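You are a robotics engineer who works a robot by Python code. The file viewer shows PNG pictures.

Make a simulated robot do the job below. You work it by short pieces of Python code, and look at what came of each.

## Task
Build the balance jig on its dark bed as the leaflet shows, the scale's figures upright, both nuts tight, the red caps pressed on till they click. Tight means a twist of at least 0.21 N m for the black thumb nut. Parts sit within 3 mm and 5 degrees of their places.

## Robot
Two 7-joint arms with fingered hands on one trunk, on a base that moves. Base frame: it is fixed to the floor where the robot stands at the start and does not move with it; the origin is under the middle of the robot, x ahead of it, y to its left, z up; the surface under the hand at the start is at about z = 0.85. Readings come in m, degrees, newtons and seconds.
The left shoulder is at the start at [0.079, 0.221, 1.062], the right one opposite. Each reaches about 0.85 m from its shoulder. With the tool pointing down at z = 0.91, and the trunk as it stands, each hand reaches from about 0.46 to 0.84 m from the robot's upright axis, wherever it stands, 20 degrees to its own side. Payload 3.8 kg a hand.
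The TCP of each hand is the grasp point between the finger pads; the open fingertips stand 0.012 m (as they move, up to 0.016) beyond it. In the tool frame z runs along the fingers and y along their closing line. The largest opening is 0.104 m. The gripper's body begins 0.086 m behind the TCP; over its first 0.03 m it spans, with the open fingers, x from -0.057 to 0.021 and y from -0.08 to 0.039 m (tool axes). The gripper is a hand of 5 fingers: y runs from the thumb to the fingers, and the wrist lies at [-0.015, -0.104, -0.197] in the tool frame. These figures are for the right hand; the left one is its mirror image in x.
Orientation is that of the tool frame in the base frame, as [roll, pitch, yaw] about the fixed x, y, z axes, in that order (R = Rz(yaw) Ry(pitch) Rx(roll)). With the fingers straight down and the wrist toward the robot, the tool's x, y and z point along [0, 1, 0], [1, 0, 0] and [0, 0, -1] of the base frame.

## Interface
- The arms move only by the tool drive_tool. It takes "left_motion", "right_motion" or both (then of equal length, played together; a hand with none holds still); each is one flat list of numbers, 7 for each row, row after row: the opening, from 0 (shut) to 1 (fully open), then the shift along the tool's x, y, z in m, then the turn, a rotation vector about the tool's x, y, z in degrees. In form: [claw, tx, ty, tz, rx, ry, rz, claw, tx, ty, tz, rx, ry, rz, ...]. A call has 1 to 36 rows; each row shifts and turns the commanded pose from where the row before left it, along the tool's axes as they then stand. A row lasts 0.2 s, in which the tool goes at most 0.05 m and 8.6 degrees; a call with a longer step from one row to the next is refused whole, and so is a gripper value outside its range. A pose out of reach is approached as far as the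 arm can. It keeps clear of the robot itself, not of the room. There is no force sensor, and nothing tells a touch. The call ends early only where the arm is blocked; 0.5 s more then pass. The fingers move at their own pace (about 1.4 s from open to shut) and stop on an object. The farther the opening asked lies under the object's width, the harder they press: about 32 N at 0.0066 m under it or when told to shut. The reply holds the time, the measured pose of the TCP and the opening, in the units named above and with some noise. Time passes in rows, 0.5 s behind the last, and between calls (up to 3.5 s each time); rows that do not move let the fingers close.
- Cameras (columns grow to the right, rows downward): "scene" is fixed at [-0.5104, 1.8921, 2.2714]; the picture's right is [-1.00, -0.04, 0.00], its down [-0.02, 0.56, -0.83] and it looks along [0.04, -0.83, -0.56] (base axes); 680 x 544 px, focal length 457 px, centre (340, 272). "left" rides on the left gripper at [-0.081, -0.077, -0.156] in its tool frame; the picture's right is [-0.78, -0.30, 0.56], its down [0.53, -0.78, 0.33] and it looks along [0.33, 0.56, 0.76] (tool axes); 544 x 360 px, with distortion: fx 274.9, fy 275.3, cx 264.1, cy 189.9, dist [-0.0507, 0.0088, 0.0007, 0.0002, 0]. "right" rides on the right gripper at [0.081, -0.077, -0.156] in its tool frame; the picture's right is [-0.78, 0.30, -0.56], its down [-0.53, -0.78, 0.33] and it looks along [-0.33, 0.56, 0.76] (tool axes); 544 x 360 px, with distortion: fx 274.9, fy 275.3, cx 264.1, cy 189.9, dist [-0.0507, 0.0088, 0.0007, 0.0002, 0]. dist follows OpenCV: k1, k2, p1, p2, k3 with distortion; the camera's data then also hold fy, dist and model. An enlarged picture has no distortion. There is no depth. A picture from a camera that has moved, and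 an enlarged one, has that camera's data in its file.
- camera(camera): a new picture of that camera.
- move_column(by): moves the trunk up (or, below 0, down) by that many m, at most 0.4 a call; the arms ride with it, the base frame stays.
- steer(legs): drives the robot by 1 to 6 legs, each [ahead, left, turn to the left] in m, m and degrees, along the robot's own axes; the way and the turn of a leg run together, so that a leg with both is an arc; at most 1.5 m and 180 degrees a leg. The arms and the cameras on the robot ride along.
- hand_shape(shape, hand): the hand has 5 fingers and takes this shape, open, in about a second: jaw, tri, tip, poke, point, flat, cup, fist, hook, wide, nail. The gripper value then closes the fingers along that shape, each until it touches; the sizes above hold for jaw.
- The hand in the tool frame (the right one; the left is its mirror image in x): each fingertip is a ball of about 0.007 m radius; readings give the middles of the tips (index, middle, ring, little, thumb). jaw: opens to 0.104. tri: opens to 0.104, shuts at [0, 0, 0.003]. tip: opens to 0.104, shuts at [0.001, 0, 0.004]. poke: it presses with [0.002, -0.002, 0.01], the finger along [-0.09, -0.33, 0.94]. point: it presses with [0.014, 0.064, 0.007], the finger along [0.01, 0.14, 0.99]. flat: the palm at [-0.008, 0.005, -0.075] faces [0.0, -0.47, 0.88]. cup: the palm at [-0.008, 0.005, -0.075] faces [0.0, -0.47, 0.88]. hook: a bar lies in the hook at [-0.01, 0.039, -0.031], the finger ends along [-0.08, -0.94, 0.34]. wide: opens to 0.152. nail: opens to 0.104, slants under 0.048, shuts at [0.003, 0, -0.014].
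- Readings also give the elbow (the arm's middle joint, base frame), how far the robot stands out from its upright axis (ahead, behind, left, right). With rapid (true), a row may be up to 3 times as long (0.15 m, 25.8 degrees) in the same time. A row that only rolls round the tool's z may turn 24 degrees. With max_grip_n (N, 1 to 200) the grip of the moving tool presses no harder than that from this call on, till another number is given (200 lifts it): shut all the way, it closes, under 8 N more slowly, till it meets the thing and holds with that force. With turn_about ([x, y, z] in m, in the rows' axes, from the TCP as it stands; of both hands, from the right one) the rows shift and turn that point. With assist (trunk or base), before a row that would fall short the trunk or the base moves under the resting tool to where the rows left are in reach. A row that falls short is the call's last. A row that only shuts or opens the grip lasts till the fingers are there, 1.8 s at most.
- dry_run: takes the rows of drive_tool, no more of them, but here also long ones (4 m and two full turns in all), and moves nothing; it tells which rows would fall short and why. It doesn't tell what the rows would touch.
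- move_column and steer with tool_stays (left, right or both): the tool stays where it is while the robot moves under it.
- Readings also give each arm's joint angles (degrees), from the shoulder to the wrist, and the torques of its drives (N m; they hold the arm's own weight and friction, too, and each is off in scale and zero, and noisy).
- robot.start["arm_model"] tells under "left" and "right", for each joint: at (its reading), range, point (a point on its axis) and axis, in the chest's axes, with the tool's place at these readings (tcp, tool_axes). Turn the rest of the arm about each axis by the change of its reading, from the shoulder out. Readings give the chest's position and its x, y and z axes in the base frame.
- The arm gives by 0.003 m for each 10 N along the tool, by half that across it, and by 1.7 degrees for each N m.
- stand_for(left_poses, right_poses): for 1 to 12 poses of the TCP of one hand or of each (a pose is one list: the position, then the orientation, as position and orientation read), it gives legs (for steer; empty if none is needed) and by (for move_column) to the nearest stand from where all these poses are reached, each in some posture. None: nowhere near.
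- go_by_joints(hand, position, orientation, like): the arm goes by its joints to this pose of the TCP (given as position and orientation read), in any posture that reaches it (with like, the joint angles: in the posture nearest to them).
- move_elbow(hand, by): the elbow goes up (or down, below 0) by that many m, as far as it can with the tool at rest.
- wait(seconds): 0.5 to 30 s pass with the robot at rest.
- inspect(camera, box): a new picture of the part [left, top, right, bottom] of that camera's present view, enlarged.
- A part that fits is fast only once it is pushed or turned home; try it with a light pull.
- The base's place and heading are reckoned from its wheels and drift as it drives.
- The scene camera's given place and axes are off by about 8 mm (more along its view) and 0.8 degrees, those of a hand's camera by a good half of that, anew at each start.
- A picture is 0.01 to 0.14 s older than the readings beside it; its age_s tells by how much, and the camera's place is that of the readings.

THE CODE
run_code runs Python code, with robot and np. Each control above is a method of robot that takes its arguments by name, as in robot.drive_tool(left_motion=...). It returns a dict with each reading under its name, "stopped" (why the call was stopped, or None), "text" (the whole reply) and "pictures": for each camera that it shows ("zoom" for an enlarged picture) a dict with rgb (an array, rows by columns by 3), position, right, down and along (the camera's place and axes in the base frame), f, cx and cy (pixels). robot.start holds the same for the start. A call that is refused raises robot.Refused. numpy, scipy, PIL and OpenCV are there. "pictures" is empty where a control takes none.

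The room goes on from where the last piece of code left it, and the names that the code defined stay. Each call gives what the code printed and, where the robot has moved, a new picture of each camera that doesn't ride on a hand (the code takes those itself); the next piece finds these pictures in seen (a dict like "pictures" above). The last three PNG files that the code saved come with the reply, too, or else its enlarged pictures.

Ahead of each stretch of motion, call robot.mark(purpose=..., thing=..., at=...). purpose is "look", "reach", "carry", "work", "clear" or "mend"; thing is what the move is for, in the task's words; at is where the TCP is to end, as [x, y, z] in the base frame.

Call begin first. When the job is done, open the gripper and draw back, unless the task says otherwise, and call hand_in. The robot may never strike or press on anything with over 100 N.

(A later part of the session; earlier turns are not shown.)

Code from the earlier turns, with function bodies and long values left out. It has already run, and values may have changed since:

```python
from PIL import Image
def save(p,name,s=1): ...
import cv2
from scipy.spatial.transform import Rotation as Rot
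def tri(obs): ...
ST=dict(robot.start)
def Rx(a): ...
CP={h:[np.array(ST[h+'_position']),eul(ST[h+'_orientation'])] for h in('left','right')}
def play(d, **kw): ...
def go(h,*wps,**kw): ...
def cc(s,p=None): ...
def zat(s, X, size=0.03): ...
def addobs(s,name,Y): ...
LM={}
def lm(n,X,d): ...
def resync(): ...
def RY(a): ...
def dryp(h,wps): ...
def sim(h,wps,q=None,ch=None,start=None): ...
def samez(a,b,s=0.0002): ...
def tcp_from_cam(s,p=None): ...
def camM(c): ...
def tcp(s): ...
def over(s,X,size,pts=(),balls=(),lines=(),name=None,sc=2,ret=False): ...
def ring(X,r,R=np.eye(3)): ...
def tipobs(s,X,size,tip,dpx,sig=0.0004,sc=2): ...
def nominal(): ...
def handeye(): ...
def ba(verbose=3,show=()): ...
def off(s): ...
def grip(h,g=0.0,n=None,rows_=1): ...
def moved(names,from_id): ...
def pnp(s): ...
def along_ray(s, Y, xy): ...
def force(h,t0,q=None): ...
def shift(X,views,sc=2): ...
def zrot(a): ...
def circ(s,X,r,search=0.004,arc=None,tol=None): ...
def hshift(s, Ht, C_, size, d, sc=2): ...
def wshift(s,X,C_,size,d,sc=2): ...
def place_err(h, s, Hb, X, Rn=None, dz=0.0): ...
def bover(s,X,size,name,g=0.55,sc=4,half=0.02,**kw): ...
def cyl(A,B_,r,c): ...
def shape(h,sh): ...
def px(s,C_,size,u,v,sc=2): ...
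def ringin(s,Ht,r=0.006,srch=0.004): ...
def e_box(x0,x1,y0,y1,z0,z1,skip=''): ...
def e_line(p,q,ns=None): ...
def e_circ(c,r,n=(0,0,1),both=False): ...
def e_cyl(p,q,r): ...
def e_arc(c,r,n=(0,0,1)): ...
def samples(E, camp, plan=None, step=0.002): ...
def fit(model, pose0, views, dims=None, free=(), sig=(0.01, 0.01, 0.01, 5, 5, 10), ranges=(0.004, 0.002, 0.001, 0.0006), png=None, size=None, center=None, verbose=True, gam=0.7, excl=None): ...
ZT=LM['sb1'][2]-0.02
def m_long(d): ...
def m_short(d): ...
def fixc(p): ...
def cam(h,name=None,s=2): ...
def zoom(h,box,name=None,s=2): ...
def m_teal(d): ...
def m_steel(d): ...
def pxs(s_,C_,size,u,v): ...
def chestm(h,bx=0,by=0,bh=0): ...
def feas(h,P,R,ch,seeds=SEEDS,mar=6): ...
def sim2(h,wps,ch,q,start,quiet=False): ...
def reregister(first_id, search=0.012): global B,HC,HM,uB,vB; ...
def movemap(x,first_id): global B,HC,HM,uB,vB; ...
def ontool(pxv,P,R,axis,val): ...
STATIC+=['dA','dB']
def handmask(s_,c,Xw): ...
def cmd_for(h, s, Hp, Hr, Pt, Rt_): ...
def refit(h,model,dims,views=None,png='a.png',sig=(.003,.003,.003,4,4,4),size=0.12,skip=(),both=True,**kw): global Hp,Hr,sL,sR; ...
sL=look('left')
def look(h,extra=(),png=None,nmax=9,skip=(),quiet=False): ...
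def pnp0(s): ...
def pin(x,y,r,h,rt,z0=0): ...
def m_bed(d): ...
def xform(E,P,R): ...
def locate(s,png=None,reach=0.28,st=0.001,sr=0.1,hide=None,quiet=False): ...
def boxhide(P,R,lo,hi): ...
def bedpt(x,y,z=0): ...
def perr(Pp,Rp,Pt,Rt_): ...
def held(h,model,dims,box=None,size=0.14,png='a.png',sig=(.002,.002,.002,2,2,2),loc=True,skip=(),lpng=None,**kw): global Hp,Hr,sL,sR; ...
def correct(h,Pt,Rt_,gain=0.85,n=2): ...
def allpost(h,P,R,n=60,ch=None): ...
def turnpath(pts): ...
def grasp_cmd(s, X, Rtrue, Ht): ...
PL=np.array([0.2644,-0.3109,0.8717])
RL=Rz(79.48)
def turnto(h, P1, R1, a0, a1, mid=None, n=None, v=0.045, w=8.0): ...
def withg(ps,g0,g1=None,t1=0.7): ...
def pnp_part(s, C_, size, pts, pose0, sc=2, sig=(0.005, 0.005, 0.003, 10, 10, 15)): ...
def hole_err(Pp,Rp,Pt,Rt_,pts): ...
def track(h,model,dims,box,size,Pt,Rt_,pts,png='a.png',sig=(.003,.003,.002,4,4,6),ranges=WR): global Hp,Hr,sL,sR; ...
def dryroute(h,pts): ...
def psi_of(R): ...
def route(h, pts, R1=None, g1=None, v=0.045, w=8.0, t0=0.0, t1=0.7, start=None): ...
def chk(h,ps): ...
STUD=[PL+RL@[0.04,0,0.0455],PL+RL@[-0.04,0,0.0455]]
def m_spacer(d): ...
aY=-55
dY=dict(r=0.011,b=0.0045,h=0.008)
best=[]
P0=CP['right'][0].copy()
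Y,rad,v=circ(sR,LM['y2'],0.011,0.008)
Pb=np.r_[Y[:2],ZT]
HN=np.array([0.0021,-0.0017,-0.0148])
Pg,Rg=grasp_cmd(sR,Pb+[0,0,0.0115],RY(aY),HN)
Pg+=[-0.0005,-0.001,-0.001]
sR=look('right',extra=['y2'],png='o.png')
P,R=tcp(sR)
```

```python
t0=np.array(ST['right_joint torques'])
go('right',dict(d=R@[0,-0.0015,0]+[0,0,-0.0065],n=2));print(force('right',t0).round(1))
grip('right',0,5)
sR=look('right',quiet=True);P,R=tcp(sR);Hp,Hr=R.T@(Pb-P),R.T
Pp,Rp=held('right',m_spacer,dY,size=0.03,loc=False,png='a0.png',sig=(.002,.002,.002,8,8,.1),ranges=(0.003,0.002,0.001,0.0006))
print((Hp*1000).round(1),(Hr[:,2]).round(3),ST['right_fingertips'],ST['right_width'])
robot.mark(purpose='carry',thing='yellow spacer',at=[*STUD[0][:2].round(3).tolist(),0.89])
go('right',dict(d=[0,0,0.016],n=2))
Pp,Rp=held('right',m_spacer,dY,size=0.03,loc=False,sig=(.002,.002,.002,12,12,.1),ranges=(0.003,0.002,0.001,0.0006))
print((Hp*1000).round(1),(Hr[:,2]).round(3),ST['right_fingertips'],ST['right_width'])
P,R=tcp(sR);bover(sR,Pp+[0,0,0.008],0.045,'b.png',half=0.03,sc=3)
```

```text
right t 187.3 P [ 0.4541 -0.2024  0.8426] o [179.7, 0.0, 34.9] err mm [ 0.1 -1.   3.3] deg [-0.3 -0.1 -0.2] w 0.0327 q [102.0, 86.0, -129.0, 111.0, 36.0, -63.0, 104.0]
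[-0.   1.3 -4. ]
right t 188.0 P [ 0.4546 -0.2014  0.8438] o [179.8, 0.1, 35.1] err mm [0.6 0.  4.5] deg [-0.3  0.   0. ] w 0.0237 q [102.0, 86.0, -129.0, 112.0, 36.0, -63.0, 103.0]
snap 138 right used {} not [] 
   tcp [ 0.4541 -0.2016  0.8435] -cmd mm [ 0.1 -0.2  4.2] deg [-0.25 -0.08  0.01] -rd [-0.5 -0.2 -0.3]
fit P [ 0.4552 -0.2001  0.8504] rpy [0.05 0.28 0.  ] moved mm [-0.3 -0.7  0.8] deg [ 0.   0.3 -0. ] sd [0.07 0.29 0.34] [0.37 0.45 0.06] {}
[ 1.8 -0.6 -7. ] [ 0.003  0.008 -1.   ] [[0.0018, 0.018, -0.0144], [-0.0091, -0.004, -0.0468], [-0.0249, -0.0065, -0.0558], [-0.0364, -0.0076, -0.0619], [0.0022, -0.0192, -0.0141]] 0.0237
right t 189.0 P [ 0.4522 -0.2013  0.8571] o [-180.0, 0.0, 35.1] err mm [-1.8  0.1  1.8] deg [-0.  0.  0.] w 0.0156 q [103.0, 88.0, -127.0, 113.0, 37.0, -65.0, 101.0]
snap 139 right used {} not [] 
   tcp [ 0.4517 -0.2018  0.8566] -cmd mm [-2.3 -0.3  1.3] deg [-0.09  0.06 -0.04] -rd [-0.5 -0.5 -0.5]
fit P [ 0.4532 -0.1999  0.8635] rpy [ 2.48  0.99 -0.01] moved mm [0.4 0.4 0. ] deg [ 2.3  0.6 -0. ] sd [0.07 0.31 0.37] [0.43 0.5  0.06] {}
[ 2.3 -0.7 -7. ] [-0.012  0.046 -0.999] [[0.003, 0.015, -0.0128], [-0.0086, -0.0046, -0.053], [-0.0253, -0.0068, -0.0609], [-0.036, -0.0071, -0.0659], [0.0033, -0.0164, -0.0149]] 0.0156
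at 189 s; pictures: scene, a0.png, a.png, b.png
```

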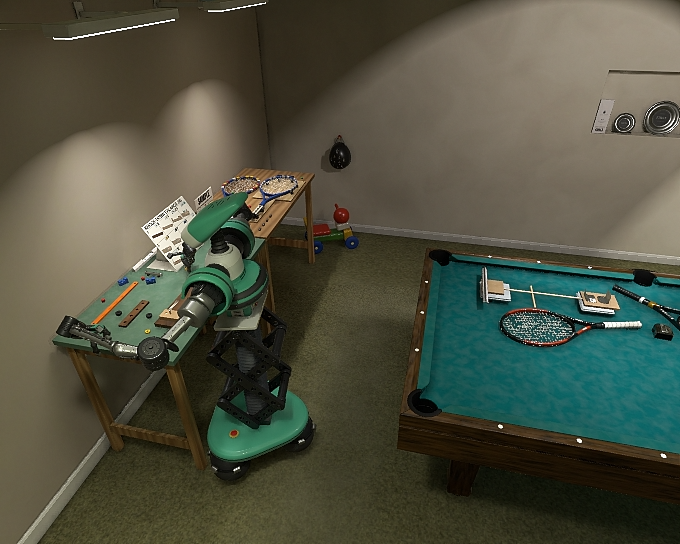

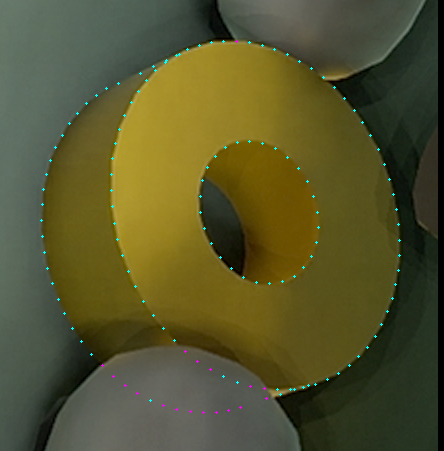

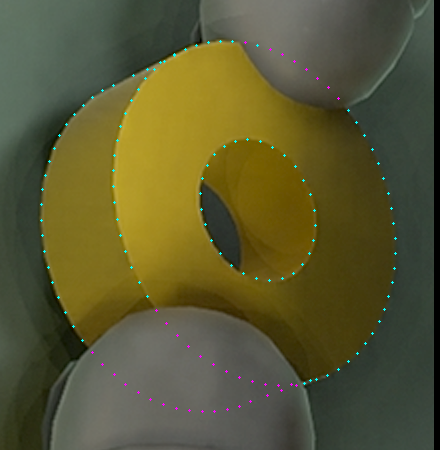

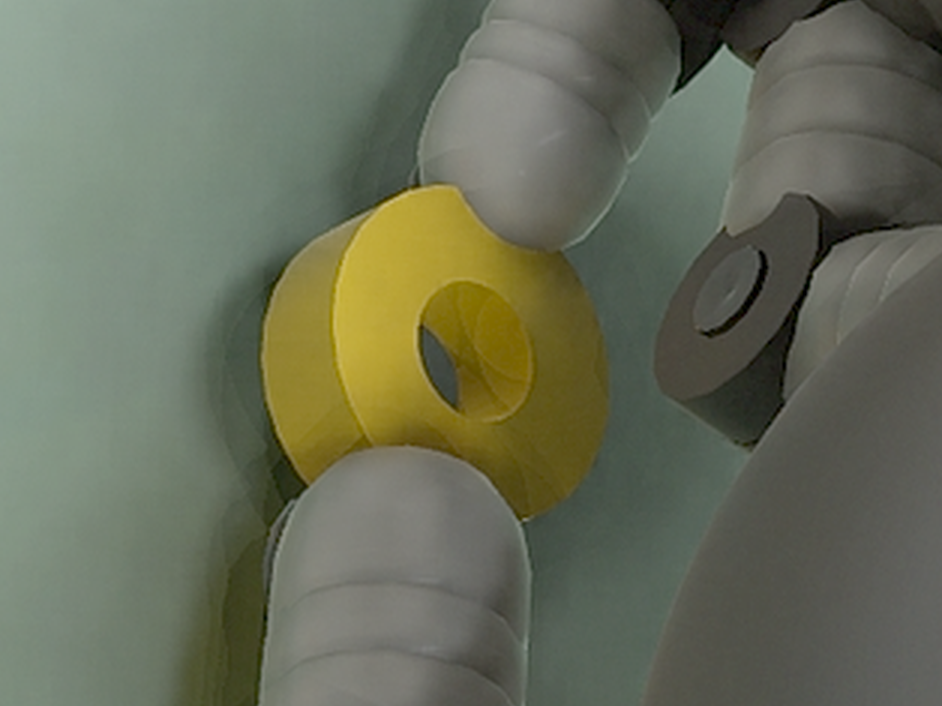

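```python
def upright(Hr,psi):
    # tool orientation near RY(psi) that stands the held round part upright
    a=RY(psi)@Hr[:,2];v=np.cross(a,[0,0,1.]);s=np.linalg.norm(v)
    return (Rot.from_rotvec(v/s*np.arctan2(s,a[2])).as_matrix() if s>1e-9 else np.eye(3))@RY(psi)
def round_cmd(s,X,psi=None):
    # command that puts the held round part's origin at X, upright
    P,R=tcp(s)
    if psi is None:
        a=R@Hr[:,2];v=np.cross(a,[0,0,1.]);n=np.linalg.norm(v);Rt=Rot.from_rotvec(v/max(n,1e-9)*np.arctan2(n,a[2])).as_matrix()@R
    else: Rt=upright(Hr,psi)
    return grasp_cmd(s,X,Rt,Hp)
def trackr(h,model,dims,box,size,X,png='a.png',sig=(.002,.002,.0015,6,6,.1),ranges=(0.003,0.002,0.001,0.0006),lpng=None,excl=None):
    global Hp,Hr,sL,sR
    s=look(h,quiet=True);P,R=tcp(s);locate(s,lpng,hide=boxhide(P+R@Hp,R@Hr,*box),quiet=True);P,R=tcp(s)
    Pp,Rp,_=fit(model,(P+R@Hp,R@Hr),[s],dims,sig=sig,ranges=ranges,png=png,excl=excl or handmask,size=size,verbose=False);Hp,Hr=R.T@(Pp-P),R.T@Rp
    if h=='left': sL=s
    else: sR=s
    print('t',ST['time'],'in hand',(Hp*1000).round(1),Hr[:,2].round(3),'tips',(np.array(ST[h+'_fingertips'])[[0,1,4]]*1000).round(1).tolist(),'w',ST[h+'_width'],'tcp-cmd',((P-s['cmd'][0])*1000).round(1),'tcp-rd',((P-s['rd'][0])*1000).round(1))
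    print('   ERR mm',((Pp-X)*1000).round(1),'axis',Rp[:,2].round(3));return Pp,Rp
boxY=([-0.011,-0.011,0],[0.011,0.011,0.008])
Pn,Rn=round_cmd(sR,STUD[0]+[0,0,0.006],-12);Pn+=[-0.0005,0,0.0005];print(Pn)
ps=route('right',[(CP['right'][0]+[-0.006,-0.002,0.03],aY+3),([0.37,-0.25,0.935],-30),(Pn+[0.015,-0.002,0.016],-13),(Pn,-12)],R1=Rn,v=0.035)
if chk('right',ps): play({'right':ps})
Pp,Rp=trackr('right',m_spacer,dY,boxY,0.03,STUD[0],lpng='l.png')
```

```text
[ 0.274  -0.2738  0.9155]
8 rows: every row is in reach
right 
right t 191.1 P [ 0.2744 -0.2751  0.9167] o [177.3, 0.6, 77.7] err mm [ 0.4 -1.3  1.2] deg [-0.1 -0.1 -0.3] w 0.0156 q [92.0, 140.0, -108.0, 123.0, 84.0, -33.0, -5.0]
t 191.1 in hand [ 2.5 -0.5 -6.7] [-0.026  0.052 -0.998] tips [[3.0, 15.0, -12.8], [-9.3, -3.4, -57.6], [3.3, -16.4, -14.9]] w 0.0156 tcp-cmd [ 0.1 -0.8  1.9] tcp-rd [-0.4  0.5  0.7]
   ERR mm [ 2.1 -0.3  6.8] axis [-0.    -0.019  1.   ]
at 191 s; pictures: scene, l.png, a.png
```

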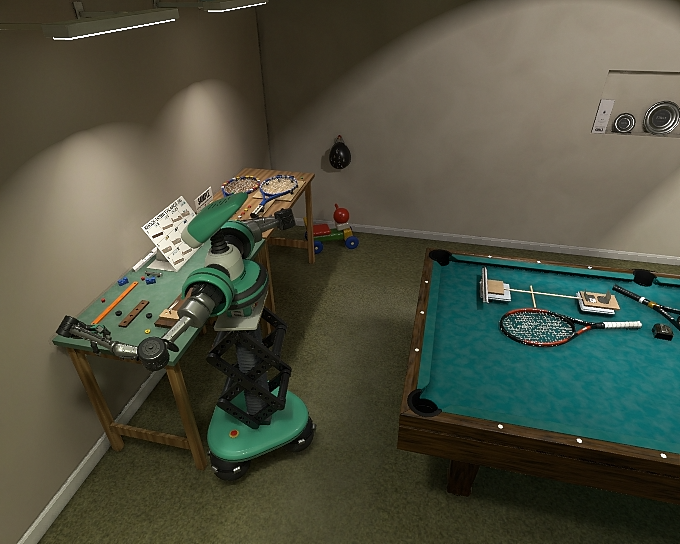

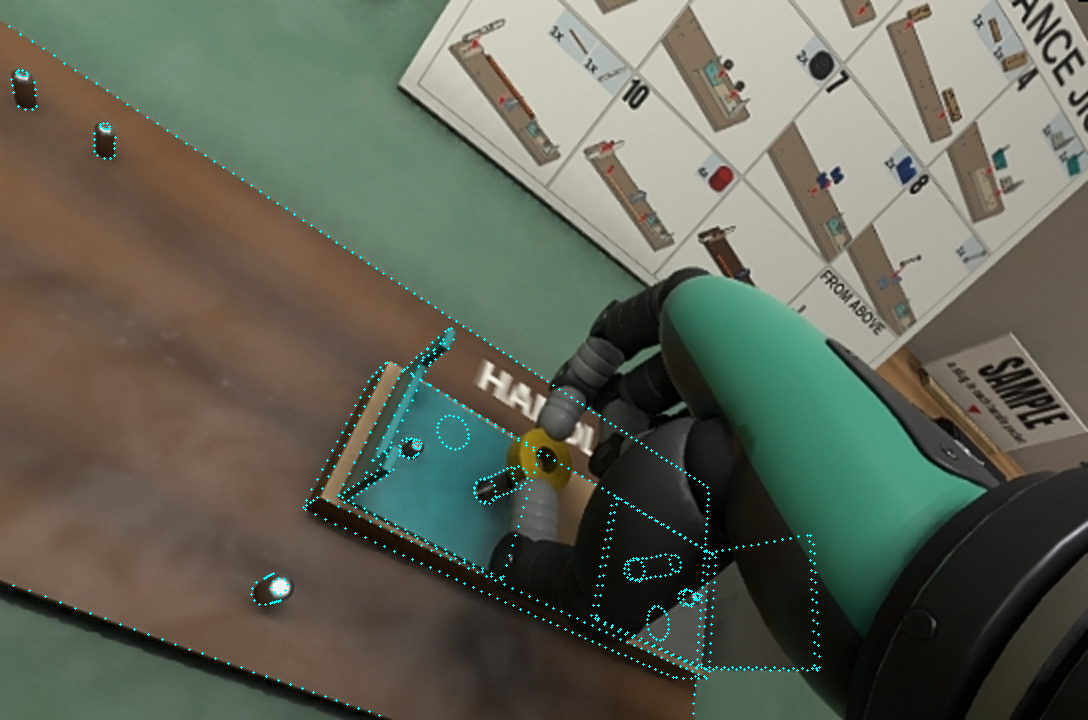

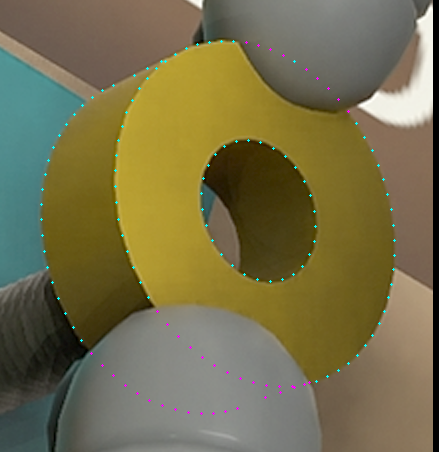

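```python
Pn,Rn=round_cmd(sR,STUD[0]+[0,0,0.002]);print(Pn-CP['right'][0])
go('right',dict(P=Pn,R=Rn,n=2))
Pp,Rp=trackr('right',m_spacer,dY,boxY,0.03,STUD[0])
bover(sR,STUD[0],0.03,'b.png',half=0.02,sc=3,lines=cyl(STUD[0]-[0,0,0.0225],STUD[0]-[0,0,0.001],0.004,cc(sR))+[ring(Pp,0.0045,Rp)])
```

```text
[-0.0021  0.0002 -0.0047]
right t 192.0 P [ 0.2727 -0.2746  0.9111] o [177.1, 1.6, 78.1] err mm [ 0.8 -1.   0.4] deg [ 0.  -0.1  0.1] w 0.0151 q [90.0, 140.0, -110.0, 123.0, 81.0, -30.0, -4.0]
t 192.0 in hand [ 2.5 -0.5 -6.5] [-0.018  0.044 -0.999] tips [[3.0, 15.0, -12.8], [-9.3, -3.4, -57.6], [3.3, -16.4, -14.9]] w 0.0151 tcp-cmd [ 0.1 -0.3  1.5] tcp-rd [-0.7  0.7  1.2]
   ERR mm [-0.   0.4  1.5] axis [-0.006  0.01   1.   ]
at 192 s; pictures: scene, a.png, b.png
```

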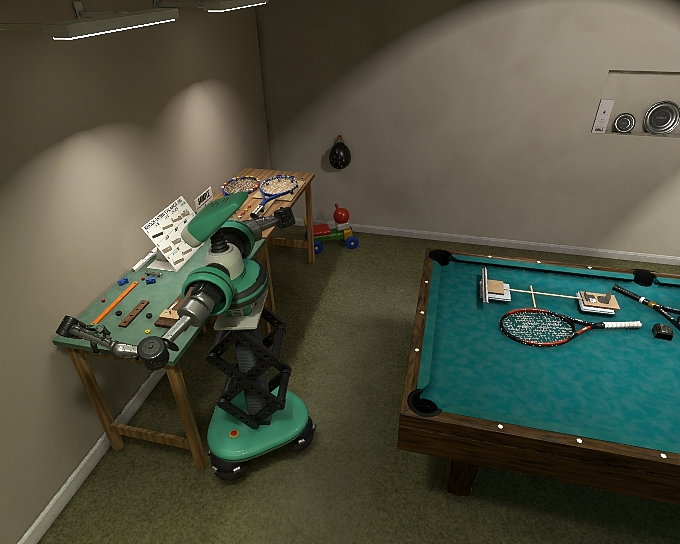

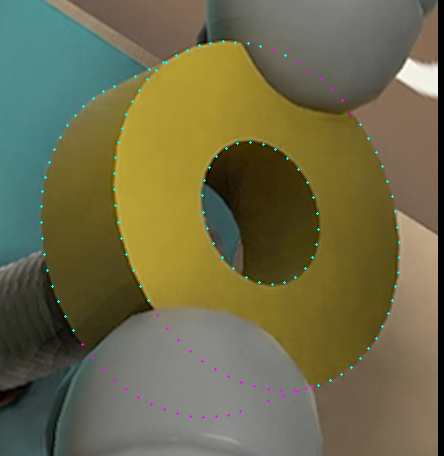

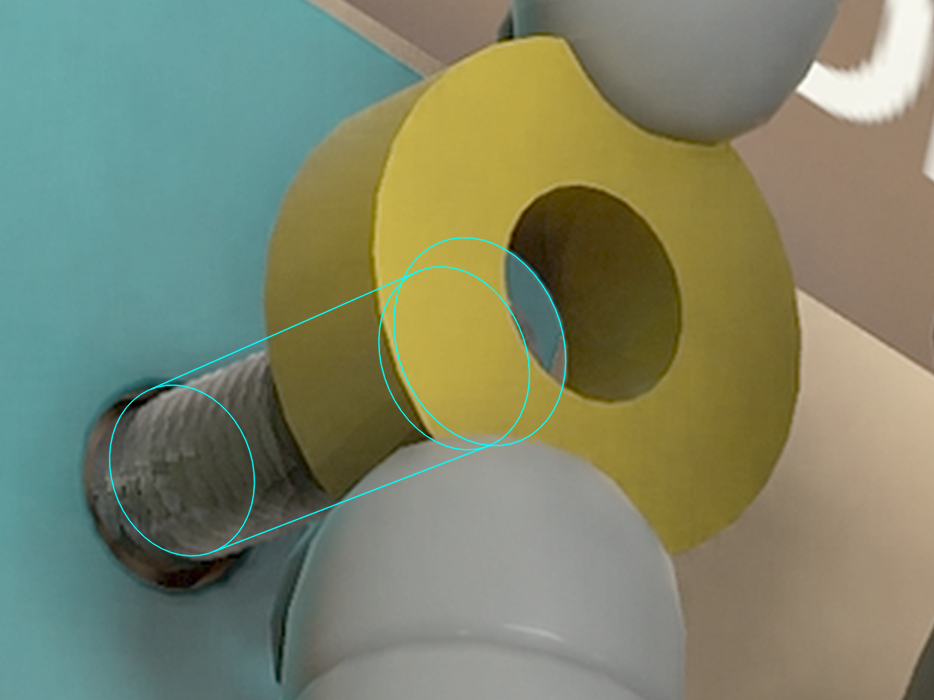

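```python
go('right',dict(d=[0,-0.0004,-0.0075],n=2))
Pp,Rp=trackr('right',m_spacer,dY,boxY,0.03,STUD[0],png='a0.png')
e=Pp-STUD[0]
if e[2]<-0.0045 and Rp[2,2]>0.99:
    go('right',dict(d=[-e[0]*0.7,-e[1]*0.7,-0.0212-e[2]],n=3))
    Pp,Rp=trackr('right',m_spacer,dY,boxY,0.03,STUD[0])
```

```text
right t 192.7 P [ 0.2716 -0.2748  0.9046] o [177.1, 1.6, 78.0] err mm [-0.3 -0.8  1.4] deg [ 0.  -0.1 -0. ] w 0.0151 q [90.0, 139.0, -111.0, 123.0, 80.0, -29.0, -4.0]
t 192.7 in hand [ 2.2 -0.6 -6.8] [ 0.045  0.037 -0.998] tips [[3.0, 15.0, -12.8], [-9.3, -3.4, -57.6], [3.3, -16.4, -14.9]] w 0.0151 tcp-cmd [-0.1 -0.9  0.7] tcp-rd [ 0.2 -0.1 -0.7]
   ERR mm [-0.3 -0.8 -6.6] axis [0.001 0.071 0.997]
right t 193.8 P [ 0.271  -0.2735  0.892 ] o [177.1, 1.5, 78.1] err mm [-1.1 -0.   3.4] deg [ 0.1 -0.1  0.1] w 0.0151 q [91.0, 138.0, -114.0, 122.0, 78.0, -27.0, -3.0]
t 193.8 in hand [ 2.2 -0.5 -6.7] [ 0.021  0.042 -0.999] tips [[3.0, 15.0, -12.8], [-9.3, -3.4, -57.6], [3.3, -16.4, -14.9]] w 0.0151 tcp-cmd [-0.2 -0.2  1.3] tcp-rd [ 0.9 -0.2 -2.1]
   ERR mm [ -0.2   0.4 -20.7] axis [0.004 0.048 0.999]
at 194 s; pictures: scene, a0.png, a.png
```

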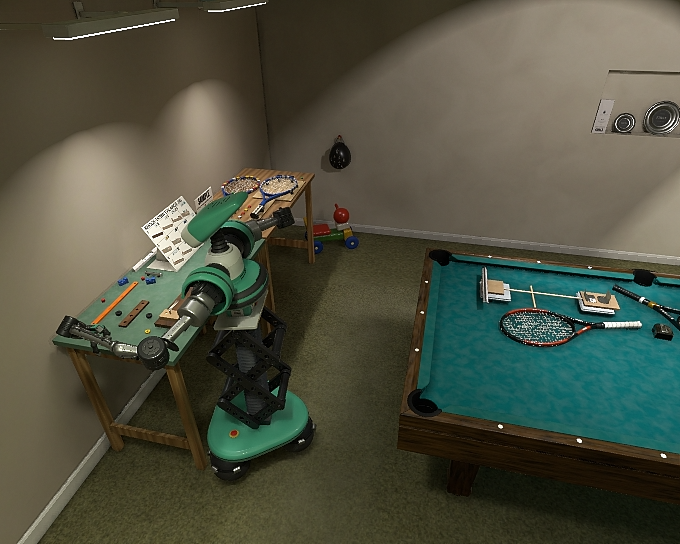

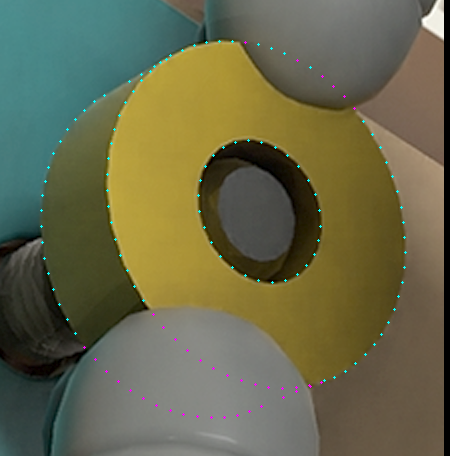

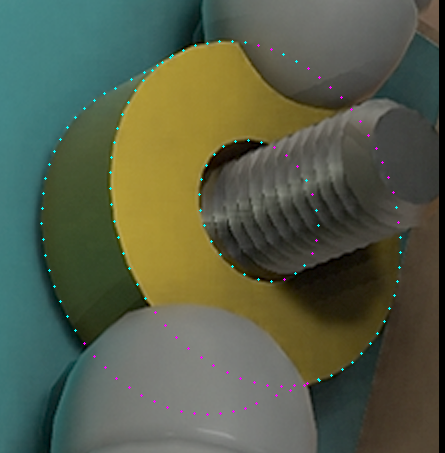

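```python
robot.mark(purpose='clear',thing='yellow spacer',at=[0.28,-0.27,0.945])
P0=CP['right'][0].copy()
go('right',dict(P=P0-[0,0,0.0008],g=0.31,jump=True,n=2),dict(P=P0+[0,0,0.02],n=1),dict(P=P0+[0.012,0,0.052],R=RY(-12),n=1))
sR=look('right',quiet=True);locate(sR)
SP0=PL+RL@[0.04,0,0.023]
Pp,Rp,_=fit(m_spacer,(SP0,np.eye(3)),[sR],dY,sig=(.001,.001,.002,3,3,.1),png='a.png',excl=handmask,size=0.04,ranges=(0.002,0.001,0.0006));print((Pp-SP0)*1000)
Y1=LM['y1'].copy();y1P=np.r_[Y1[:2],0.842];s1H=STUD[1]+[0,0,-0.028]
for a0,m2,m3,a1 in((-35,-70,-115,-160),(-50,-80,-120,-165),(60,80,110,140)):
    print(a0,a1)
    pts=[(CP['right'][0],-12),([0.46,-0.05,0.96],(-12*2+a0)/3),(y1P+[0,0,0.07],a0),(y1P,a0),(y1P+[0,0,0.09],a0),([0.52,0.06,0.97],m2),([0.41,-0.24,0.97],m3),(s1H+[0,0,0.06],a1),(s1H,a1)]
    ps=dryroute('right',pts)
```

```text
right t 195.9 P [ 0.2851 -0.2735  0.9425] o [-179.9, -0.2, 78.0] err mm [ 1.  -0.   1.9] deg [0.2 0.1 0. ] w 0.0329 q [89.0, 137.0, -102.0, 123.0, 87.0, -38.0, -3.0]
  located: tcp [ 0.285  -0.2739  0.9409] shift [ 0.7 -0.5 -0.8] -cmd [ 0.9 -0.4  0.3] deg [0.02 0.03 0.06] 6 tiles
fit P [ 0.2721 -0.2716  0.8945] rpy [0.08 0.26 0.  ] moved mm [ 0.4 -0.  -0.2] deg [ 0.1  0.3 -0. ] sd [0.1  0.17 0.36] [0.4  0.39 0.06] {}
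[ 0.352  -0.0315 -0.1681]
-35 -160
18 every row is in reach
right 
-50 -165
18 every row is in reach
right 
60 140
18 every row is in reach
right
at 196 s; pictures: scene, a.png
```

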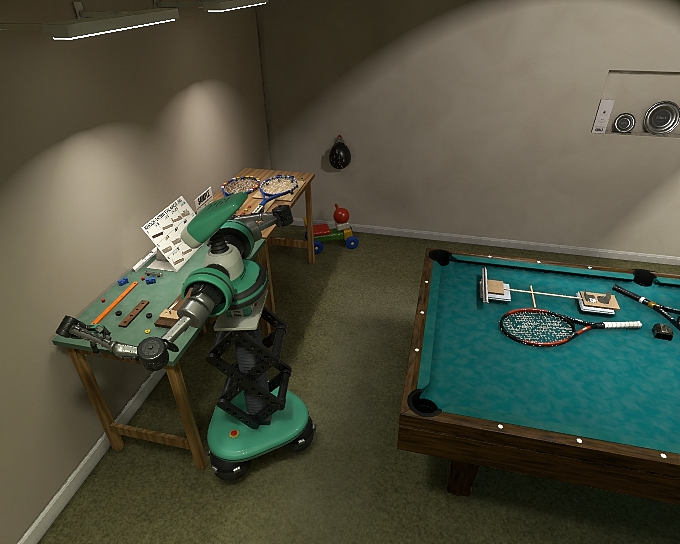

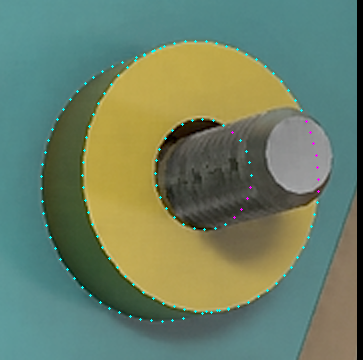

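```python
aY=-40;HN=np.array([0.0022,-0.0003,-0.0143])
robot.mark(purpose='reach',thing='yellow spacer',at=[*Y1[:2].round(3).tolist(),0.842])
Rh=RY(aY);Ph=np.r_[Y1[:2],ZT+0.035]-Rh@HN
ps=route('right',[([0.34,-0.235,0.965],-14),([0.47,-0.03,0.965],-22),([0.485,0.21,0.955],-34),(Ph+[0,-0.012,0.04],aY),(Ph,aY)])
if chk('right',ps): play({'right':ps})
sR=look('right',extra=['y1'],png='o.png');P,R=tcp(sR);Pb=np.r_[Y1[:2],ZT];print('spacer in tool',(R.T@(Pb-P)*1000).round(1),ST['right_fingertips'])
save(sR['p'],'r.png',2)
sL=look('left');over(sL,P+R@[0,0,-0.04],0.10,name='c.png',balls=[(P+R@np.array(t),0.007) for t in ST['right_fingertips']])
```

```text
17 rows: every row is in reach
right 
right t 199.7 P [0.472  0.3136 0.8702] o [179.9, 0.3, 50.0] err mm [-0.3  1.2 -0.2] deg [-0.3  0.1  0. ] w 0.0329 q [84.0, 6.0, -105.0, 95.0, 51.0, -101.0, 132.0]
snap 145 right used {'y1': 0.08, 'n2': 0.05} not [] 
   tcp [0.4722 0.3151 0.8701] -cmd mm [-0.1  2.6 -0.3] deg [-0.27 -0.02 -0.11] -rd [ 0.2  1.5 -0.1]
spacer in tool [ 0.3  1.4 20.4] [[0.0028, 0.0228, -0.0132], [-0.0089, -0.0033, -0.0464], [-0.0253, -0.0072, -0.0558], [-0.0362, -0.0081, -0.0622], [0.0017, -0.0237, -0.0154]]
snap 146 left used {'y1': 0.03, 'n2': 0.03} not ['n1'] 
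   tcp [0.4992 0.5984 1.0197] -cmd mm [-0.8 -1.6 -0.3] deg [-0.25 -0.06 -0.13] -rd [0.7 0.8 0.3]
at 200 s; pictures: scene, o.png, r.png, c.png
```

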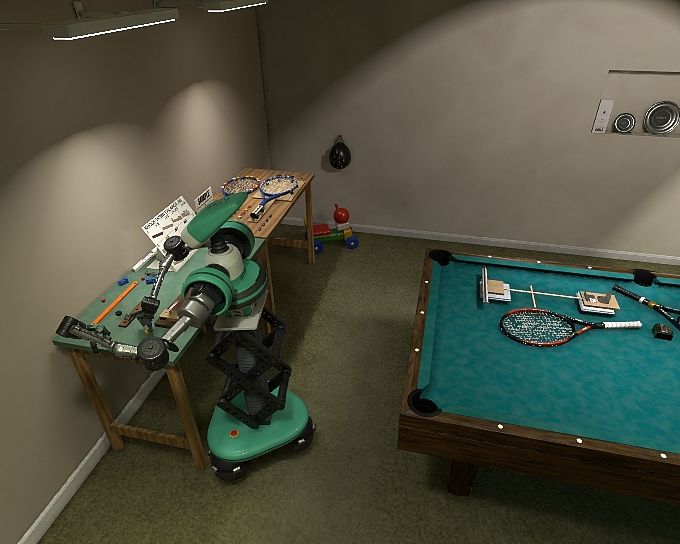

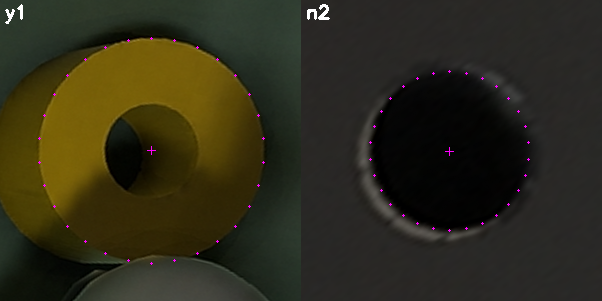

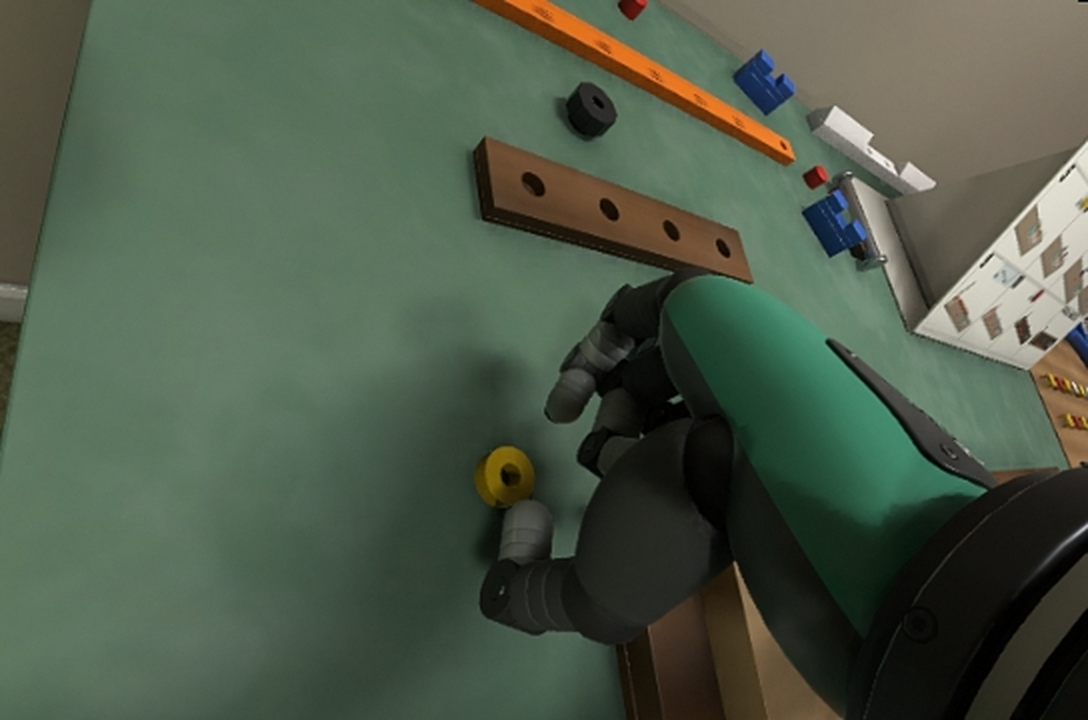

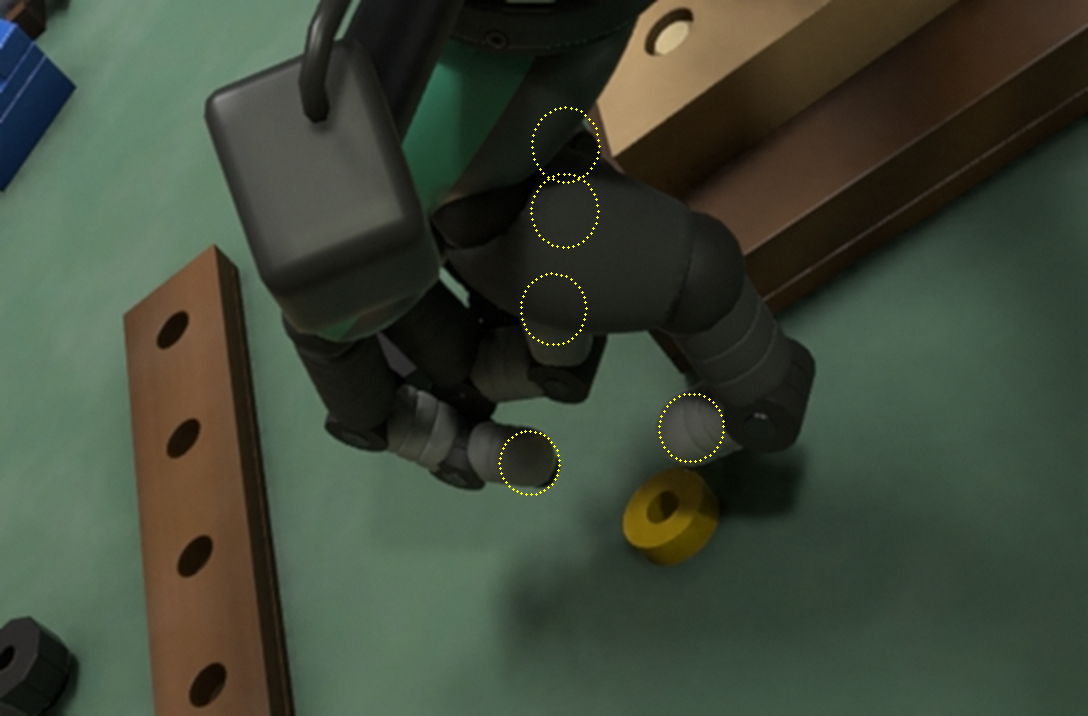

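```python
C_=P+R@[0,0,-0.04];cL=cc(sL,zat(sL,C_,0.10));cR=cc(sR)
for n,(a,b) in dict(iPIP=((352,437),(617,298)),iDIP=((455,478),(568,362)),mDIP=((557,385),(594,450)),tIP=((760,415),(500,592))).items():
    X,res=tri([(cL,(a[0]+.5)/2-.5,(a[1]+.5)/2-.5),(cR,(b[0]+.5)/2-.5,(b[1]+.5)/2-.5)]);print(n,(R.T@(X-P)*1000).round(1),np.round(np.array(res)*1000,1))
# nuts and bar for later
S_y1=sR;ims=[]
for b in ([250,25,341,85],[390,45,481,105],[338,12,429,72],[380,75,471,135]):
    t=zoom('right',b);t['k']=544/(b[2]-b[0]);S_y1['z'].append(t);ims.append((255*(cv2.resize(t['rgb'],(544,360))/255.)**0.7).astype(np.uint8))
Image.fromarray(np.vstack([np.hstack(ims[0:2]),np.hstack(ims[2:4])])).save('z.png')
```

```text
iPIP [  7.3  58.1 -37.1] [0.4 0.4]
iDIP [ 10.   35.6 -21.1] [1.2 1.2]
mDIP [ -2.3   2.4 -32.3] [1.1 1.1]
tIP [  8.3 -47.8 -23.8] [0.1 0.1]
at 200 s; pictures: z.png
```

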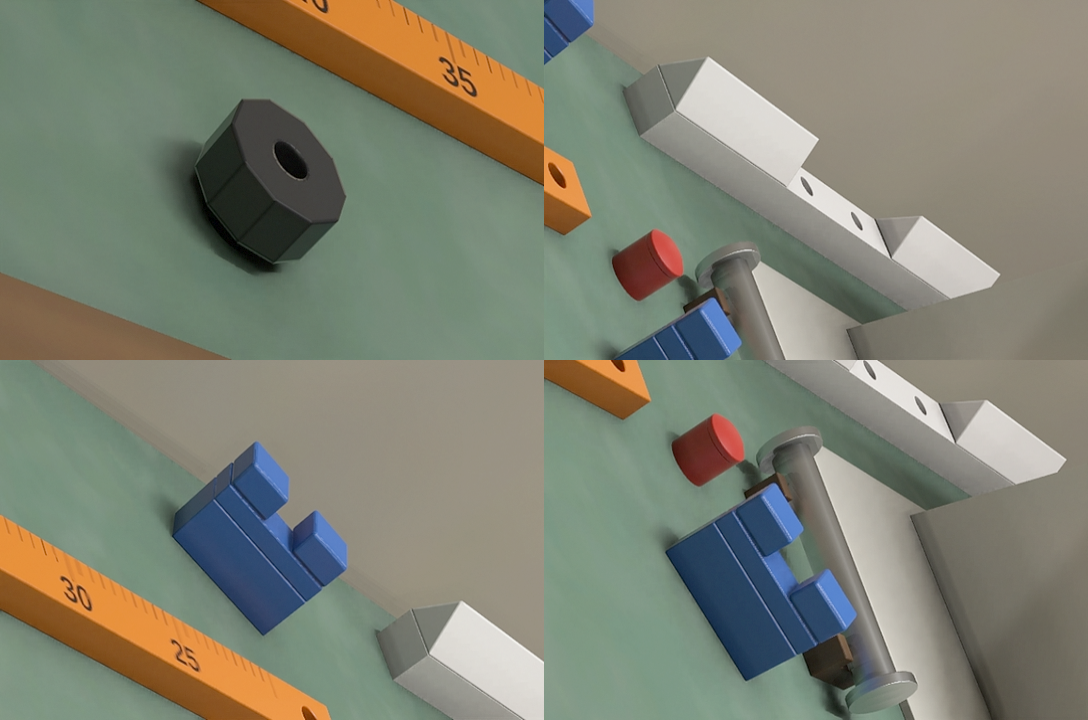

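```python
Pg,Rg=grasp_cmd(sR,Pb+[0,0,0.0105],RY(aY),HN);Pg+=[-0.0005,-0.0003,-0.001];print(Pg)
go('right',dict(P=Pg+[0,0,0.009],R=Rg,n=2),dict(P=Pg,n=1))
sR=look('right',extra=['y1'],png='o.png');P,R=tcp(sR);e=R.T@(Pb-P);print('spacer in tool',(e*1000).round(1),ST['right_fingertips'])
bover(sR,Pb+[0,0,0.008],0.045,'a.png',half=0.035,sc=2,balls=[(P+R@np.array(t),0.007) for t in np.array(ST['right_fingertips'])[[0,4]]],lines=[ring(Pb+[0,0,0.008],0.011)])
```

```text
[0.4719 0.3095 0.8452]
right t 200.6 P [0.4718 0.309  0.8443] o [-179.8, -0.2, 49.9] err mm [-0.1 -0.5 -0.9] deg [ 0.   0.  -0.2] w 0.0329 q [82.0, 7.0, -106.0, 94.0, 49.0, -98.0, 133.0]
snap 147 right used {'y1': 0.03} not [] 
   tcp [0.4726 0.3106 0.8438] -cmd mm [ 0.8  1.  -1.5] deg [ 0.06 -0.02 -0.16] -rd [ 0.8  1.6 -0.5]
spacer in tool [ 3.5 -1.8 -5.9] [[0.0028, 0.0228, -0.0132], [-0.0089, -0.0033, -0.0464], [-0.0253, -0.0072, -0.0558], [-0.0362, -0.0081, -0.0622], [0.0017, -0.0237, -0.0154]]
at 201 s; pictures: scene, o.png, a.png
```

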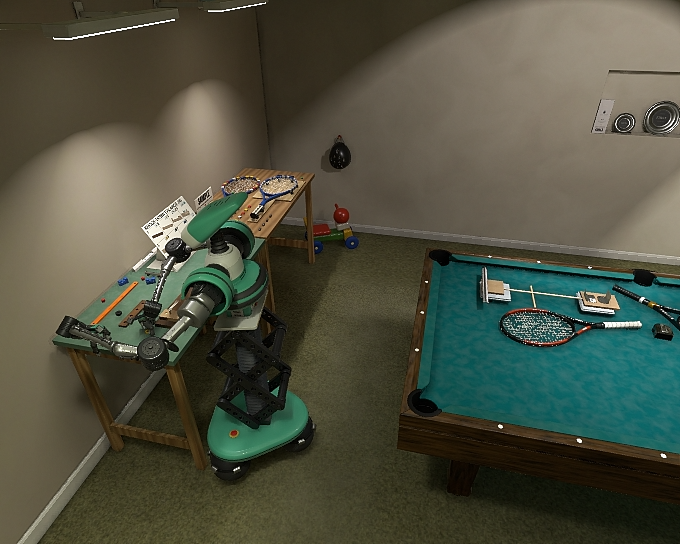

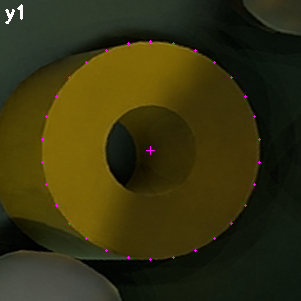

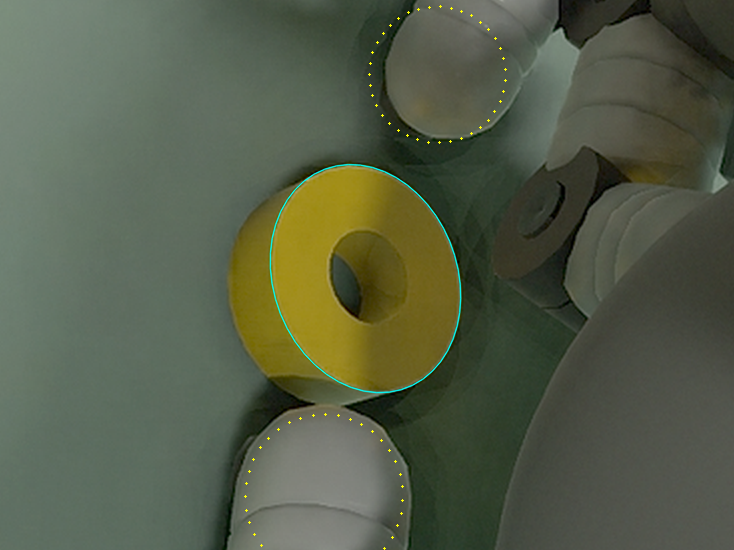

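```python
go('right',dict(d=R@[0.0013,-0.0013,0]+[0,0,0.0],n=1),dict(d=[0,0,-0.0028],n=1))
grip('right',0,5,rows_=2);STATIC.remove('y1')
sR=look('right',quiet=True);P,R=tcp(sR);Hp,Hr=R.T@(Pb-P),R.T
Pp,Rp=held('right',m_spacer,dY,size=0.03,loc=False,png='a0.png',sig=(.002,.002,.002,8,8,.1),ranges=(0.003,0.002,0.001,0.0006))
print((Hp*1000).round(1),(Hr[:,2]).round(3),ST['right_fingertips'],ST['right_width'])
robot.mark(purpose='carry',thing='yellow spacer',at=[*STUD[1][:2].round(3).tolist(),0.89])
go('right',dict(d=[0,0,0.016],n=2))
Pp,Rp=held('right',m_spacer,dY,size=0.03,loc=False,sig=(.002,.002,.002,12,12,.1),ranges=(0.003,0.002,0.001,0.0006))
print((Hp*1000).round(1),(Hr[:,2]).round(3),ST['right_fingertips'],ST['right_width'])
```

```text
right t 201.5 P [0.4724 0.3112 0.8429] o [-179.8, -0.2, 49.9] err mm [ 0.7 -0.2  0.4] deg [ 0.   0.  -0.2] w 0.0331 q [82.0, 6.0, -107.0, 93.0, 48.0, -98.0, 133.0]
right t 203.0 P [0.4724 0.3113 0.8426] o [-179.8, -0.2, 49.9] err mm [ 0.7 -0.1  0.1] deg [ 0.   0.  -0.2] w 0.0177 q [82.0, 6.0, -107.0, 93.0, 48.0, -98.0, 133.0]
snap 149 right used {} not [] 
   tcp [0.4716 0.3115 0.8421] -cmd mm [-0.1  0.1 -0.3] deg [-0.01  0.05 -0.22] -rd [-0.8  0.2 -0.5]
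fit P [0.4728 0.3133 0.8497] rpy [ 0.14 -0.34 -0.  ] moved mm [-0.7 -1.   0. ] deg [ 0.1 -0.3 -0. ] sd [0.08 0.31 0.37] [0.39 0.56 0.06] {}
[ 2.1 -0.4 -7.6] [-0.003 -0.007 -1.   ] [[0.0029, 0.015, -0.0135], [-0.0089, -0.0029, -0.0516], [-0.0244, -0.007, -0.058], [-0.0354, -0.0081, -0.0648], [0.0022, -0.0172, -0.0149]] 0.0177
right t 203.8 P [0.4704 0.3108 0.858 ] o [-179.8, -0.2, 49.9] err mm [-1.3 -0.6 -0.5] deg [ 0.   0.  -0.2] w 0.0172 q [83.0, 7.0, -105.0, 95.0, 49.0, -100.0, 133.0]
snap 150 right used {'n2': 0.02} not [] 
   tcp [0.4717 0.3115 0.8579] -cmd mm [-0.   0.2 -0.5] deg [ 0.06 -0.04 -0.11] -rd [ 1.3  0.7 -0.1]
fit P [0.473  0.3131 0.8651] rpy [ 0.19 -1.3   0.11] moved mm [ 0.3 -0.2 -0.5] deg [-0.  -0.9  0. ] sd [0.08 0.32 0.38] [0.41 0.55 0.06] {}
[ 2.2 -0.  -7.1] [-0.012 -0.019 -1.   ] [[0.0029, 0.015, -0.0135], [-0.0092, -0.0035, -0.0568], [-0.0251, -0.0059, -0.0639], [-0.0361, -0.0067, -0.0688], [0.002, -0.0158, -0.0153]] 0.0172
at 204 s; pictures: scene, a0.png, a.png
```

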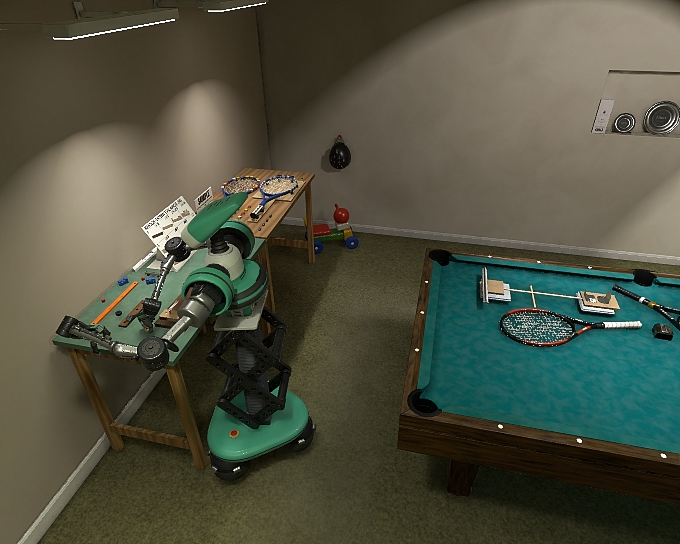

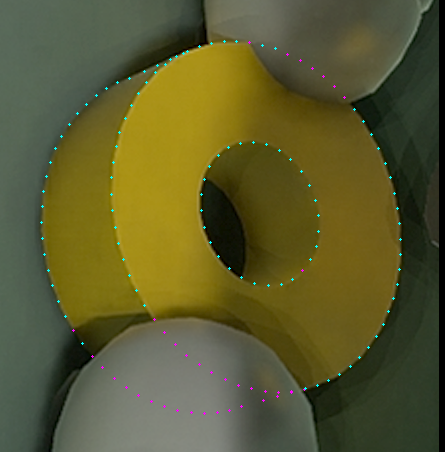

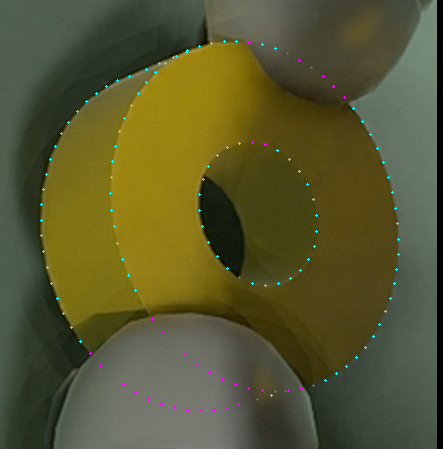

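```python
Pn,Rn=round_cmd(sR,STUD[1]+[0,0,0.006],-165);Pn+=[0.0005,0.0005,-0.001];print(Pn)
ps=route('right',[(CP['right'][0]+[0.004,-0.004,0.04],-42),([0.505,0.22,0.95],-52),([0.51,0.04,0.965],-78),([0.39,-0.25,0.968],-125),(Pn+[0.012,0.012,0.046],-163),(Pn+[0,0,0.02],-165),(Pn,-165)],R1=Rn,v=0.042)
if chk('right',ps): play({'right':ps})
Pp,Rp=trackr('right',m_spacer,dY,boxY,0.03,STUD[1],lpng='l.png')
```

```text
[ 0.2571 -0.3477  0.9156]
23 rows: every row is in reach
right 
right t 208.8 P [ 0.2571 -0.3496  0.9152] o [-179.2, 0.9, -75.2] err mm [-0.  -1.9 -0.4] deg [ 0.   0.3 -0.3] w 0.017 q [93.0, 101.0, -105.0, 92.0, 76.0, -107.0, 156.0]
t 208.8 in hand [ 2.5  0.1 -6.4] [-0.022 -0.019 -1.   ] tips [[2.9, 15.0, -13.5], [-9.2, -3.5, -56.8], [2.0, -15.8, -15.3]] w 0.017 tcp-cmd [ 0.4 -1.2 -0.6] tcp-rd [ 0.4  0.7 -0.1]
   ERR mm [ 0.9 -1.3  4.2] axis [0.004 0.006 1.   ]
at 209 s; pictures: scene, l.png, a.png
```

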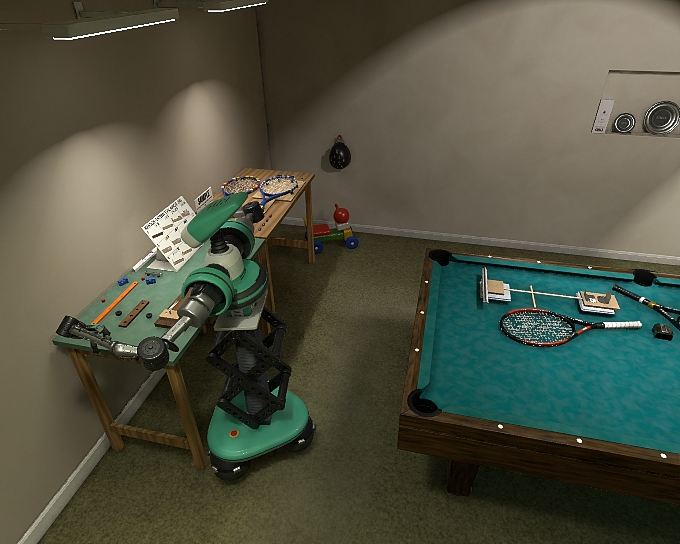

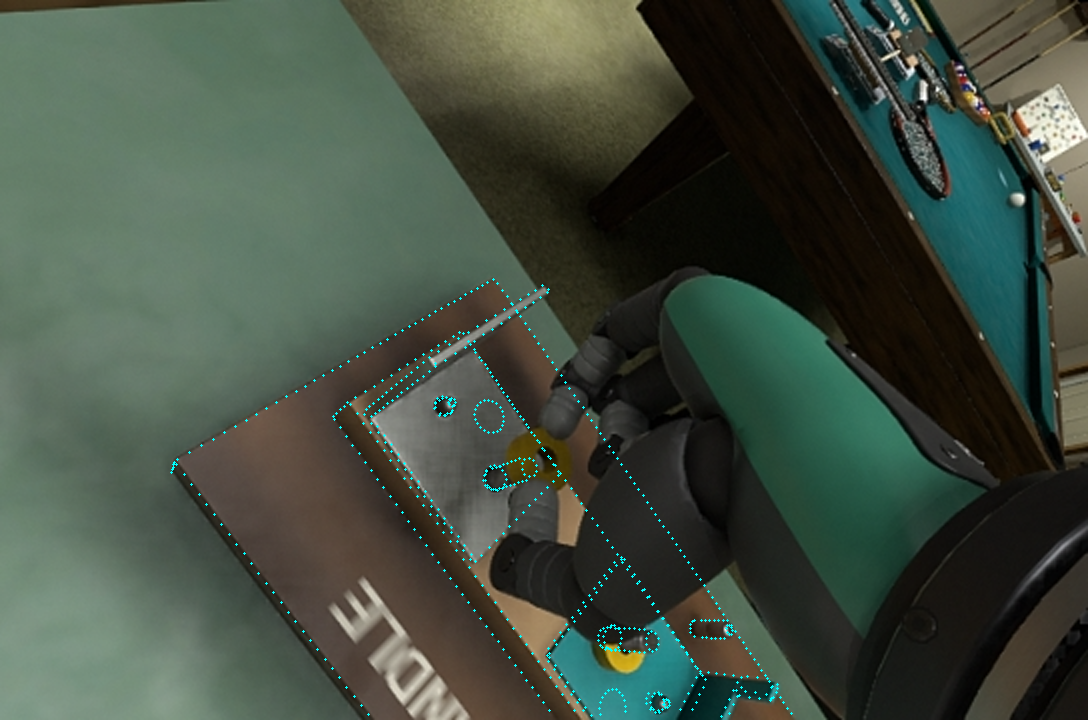

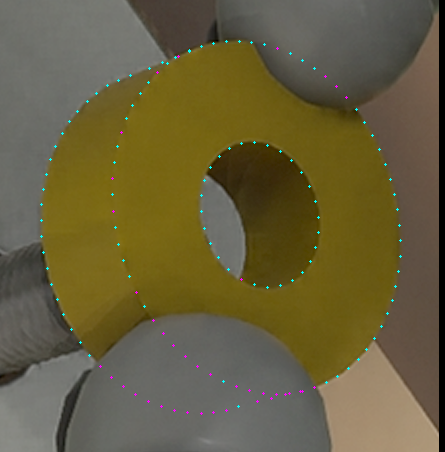

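```python
Pn,Rn=round_cmd(sR,STUD[1]+[0,0,0.002]);Rn=CP['right'][1];Pn=CP['right'][0]+[-0.0008,0.0012,-0.002]
go('right',dict(P=Pn,R=Rn,n=2))
Pp,Rp=trackr('right',m_spacer,dY,boxY,0.03,STUD[1])
bover(sR,STUD[1],0.03,'b.png',half=0.02,sc=3,lines=cyl(STUD[1]-[0,0,0.0225],STUD[1]-[0,0,0.001],0.004,cc(sR))+[ring(Pp,0.0045,Rp)])
```

```text
right t 209.5 P [ 0.2562 -0.3475  0.915 ] o [-179.2, 0.8, -75.1] err mm [-0.1 -1.   1.4] deg [-0.   0.3 -0.2] w 0.017 q [93.0, 101.0, -106.0, 93.0, 76.0, -107.0, 156.0]
t 209.5 in hand [ 2.4  0.3 -6.2] [-0.021 -0.023 -1.   ] tips [[2.9, 15.0, -13.5], [-9.2, -3.5, -56.8], [2.0, -15.8, -15.3]] w 0.017 tcp-cmd [-0.2 -0.2  0.1] tcp-rd [-0.1  0.8 -1.2]
   ERR mm [-0.7  1.   2.7] axis [0.007 0.007 1.   ]
at 210 s; pictures: scene, a.png, b.png
```

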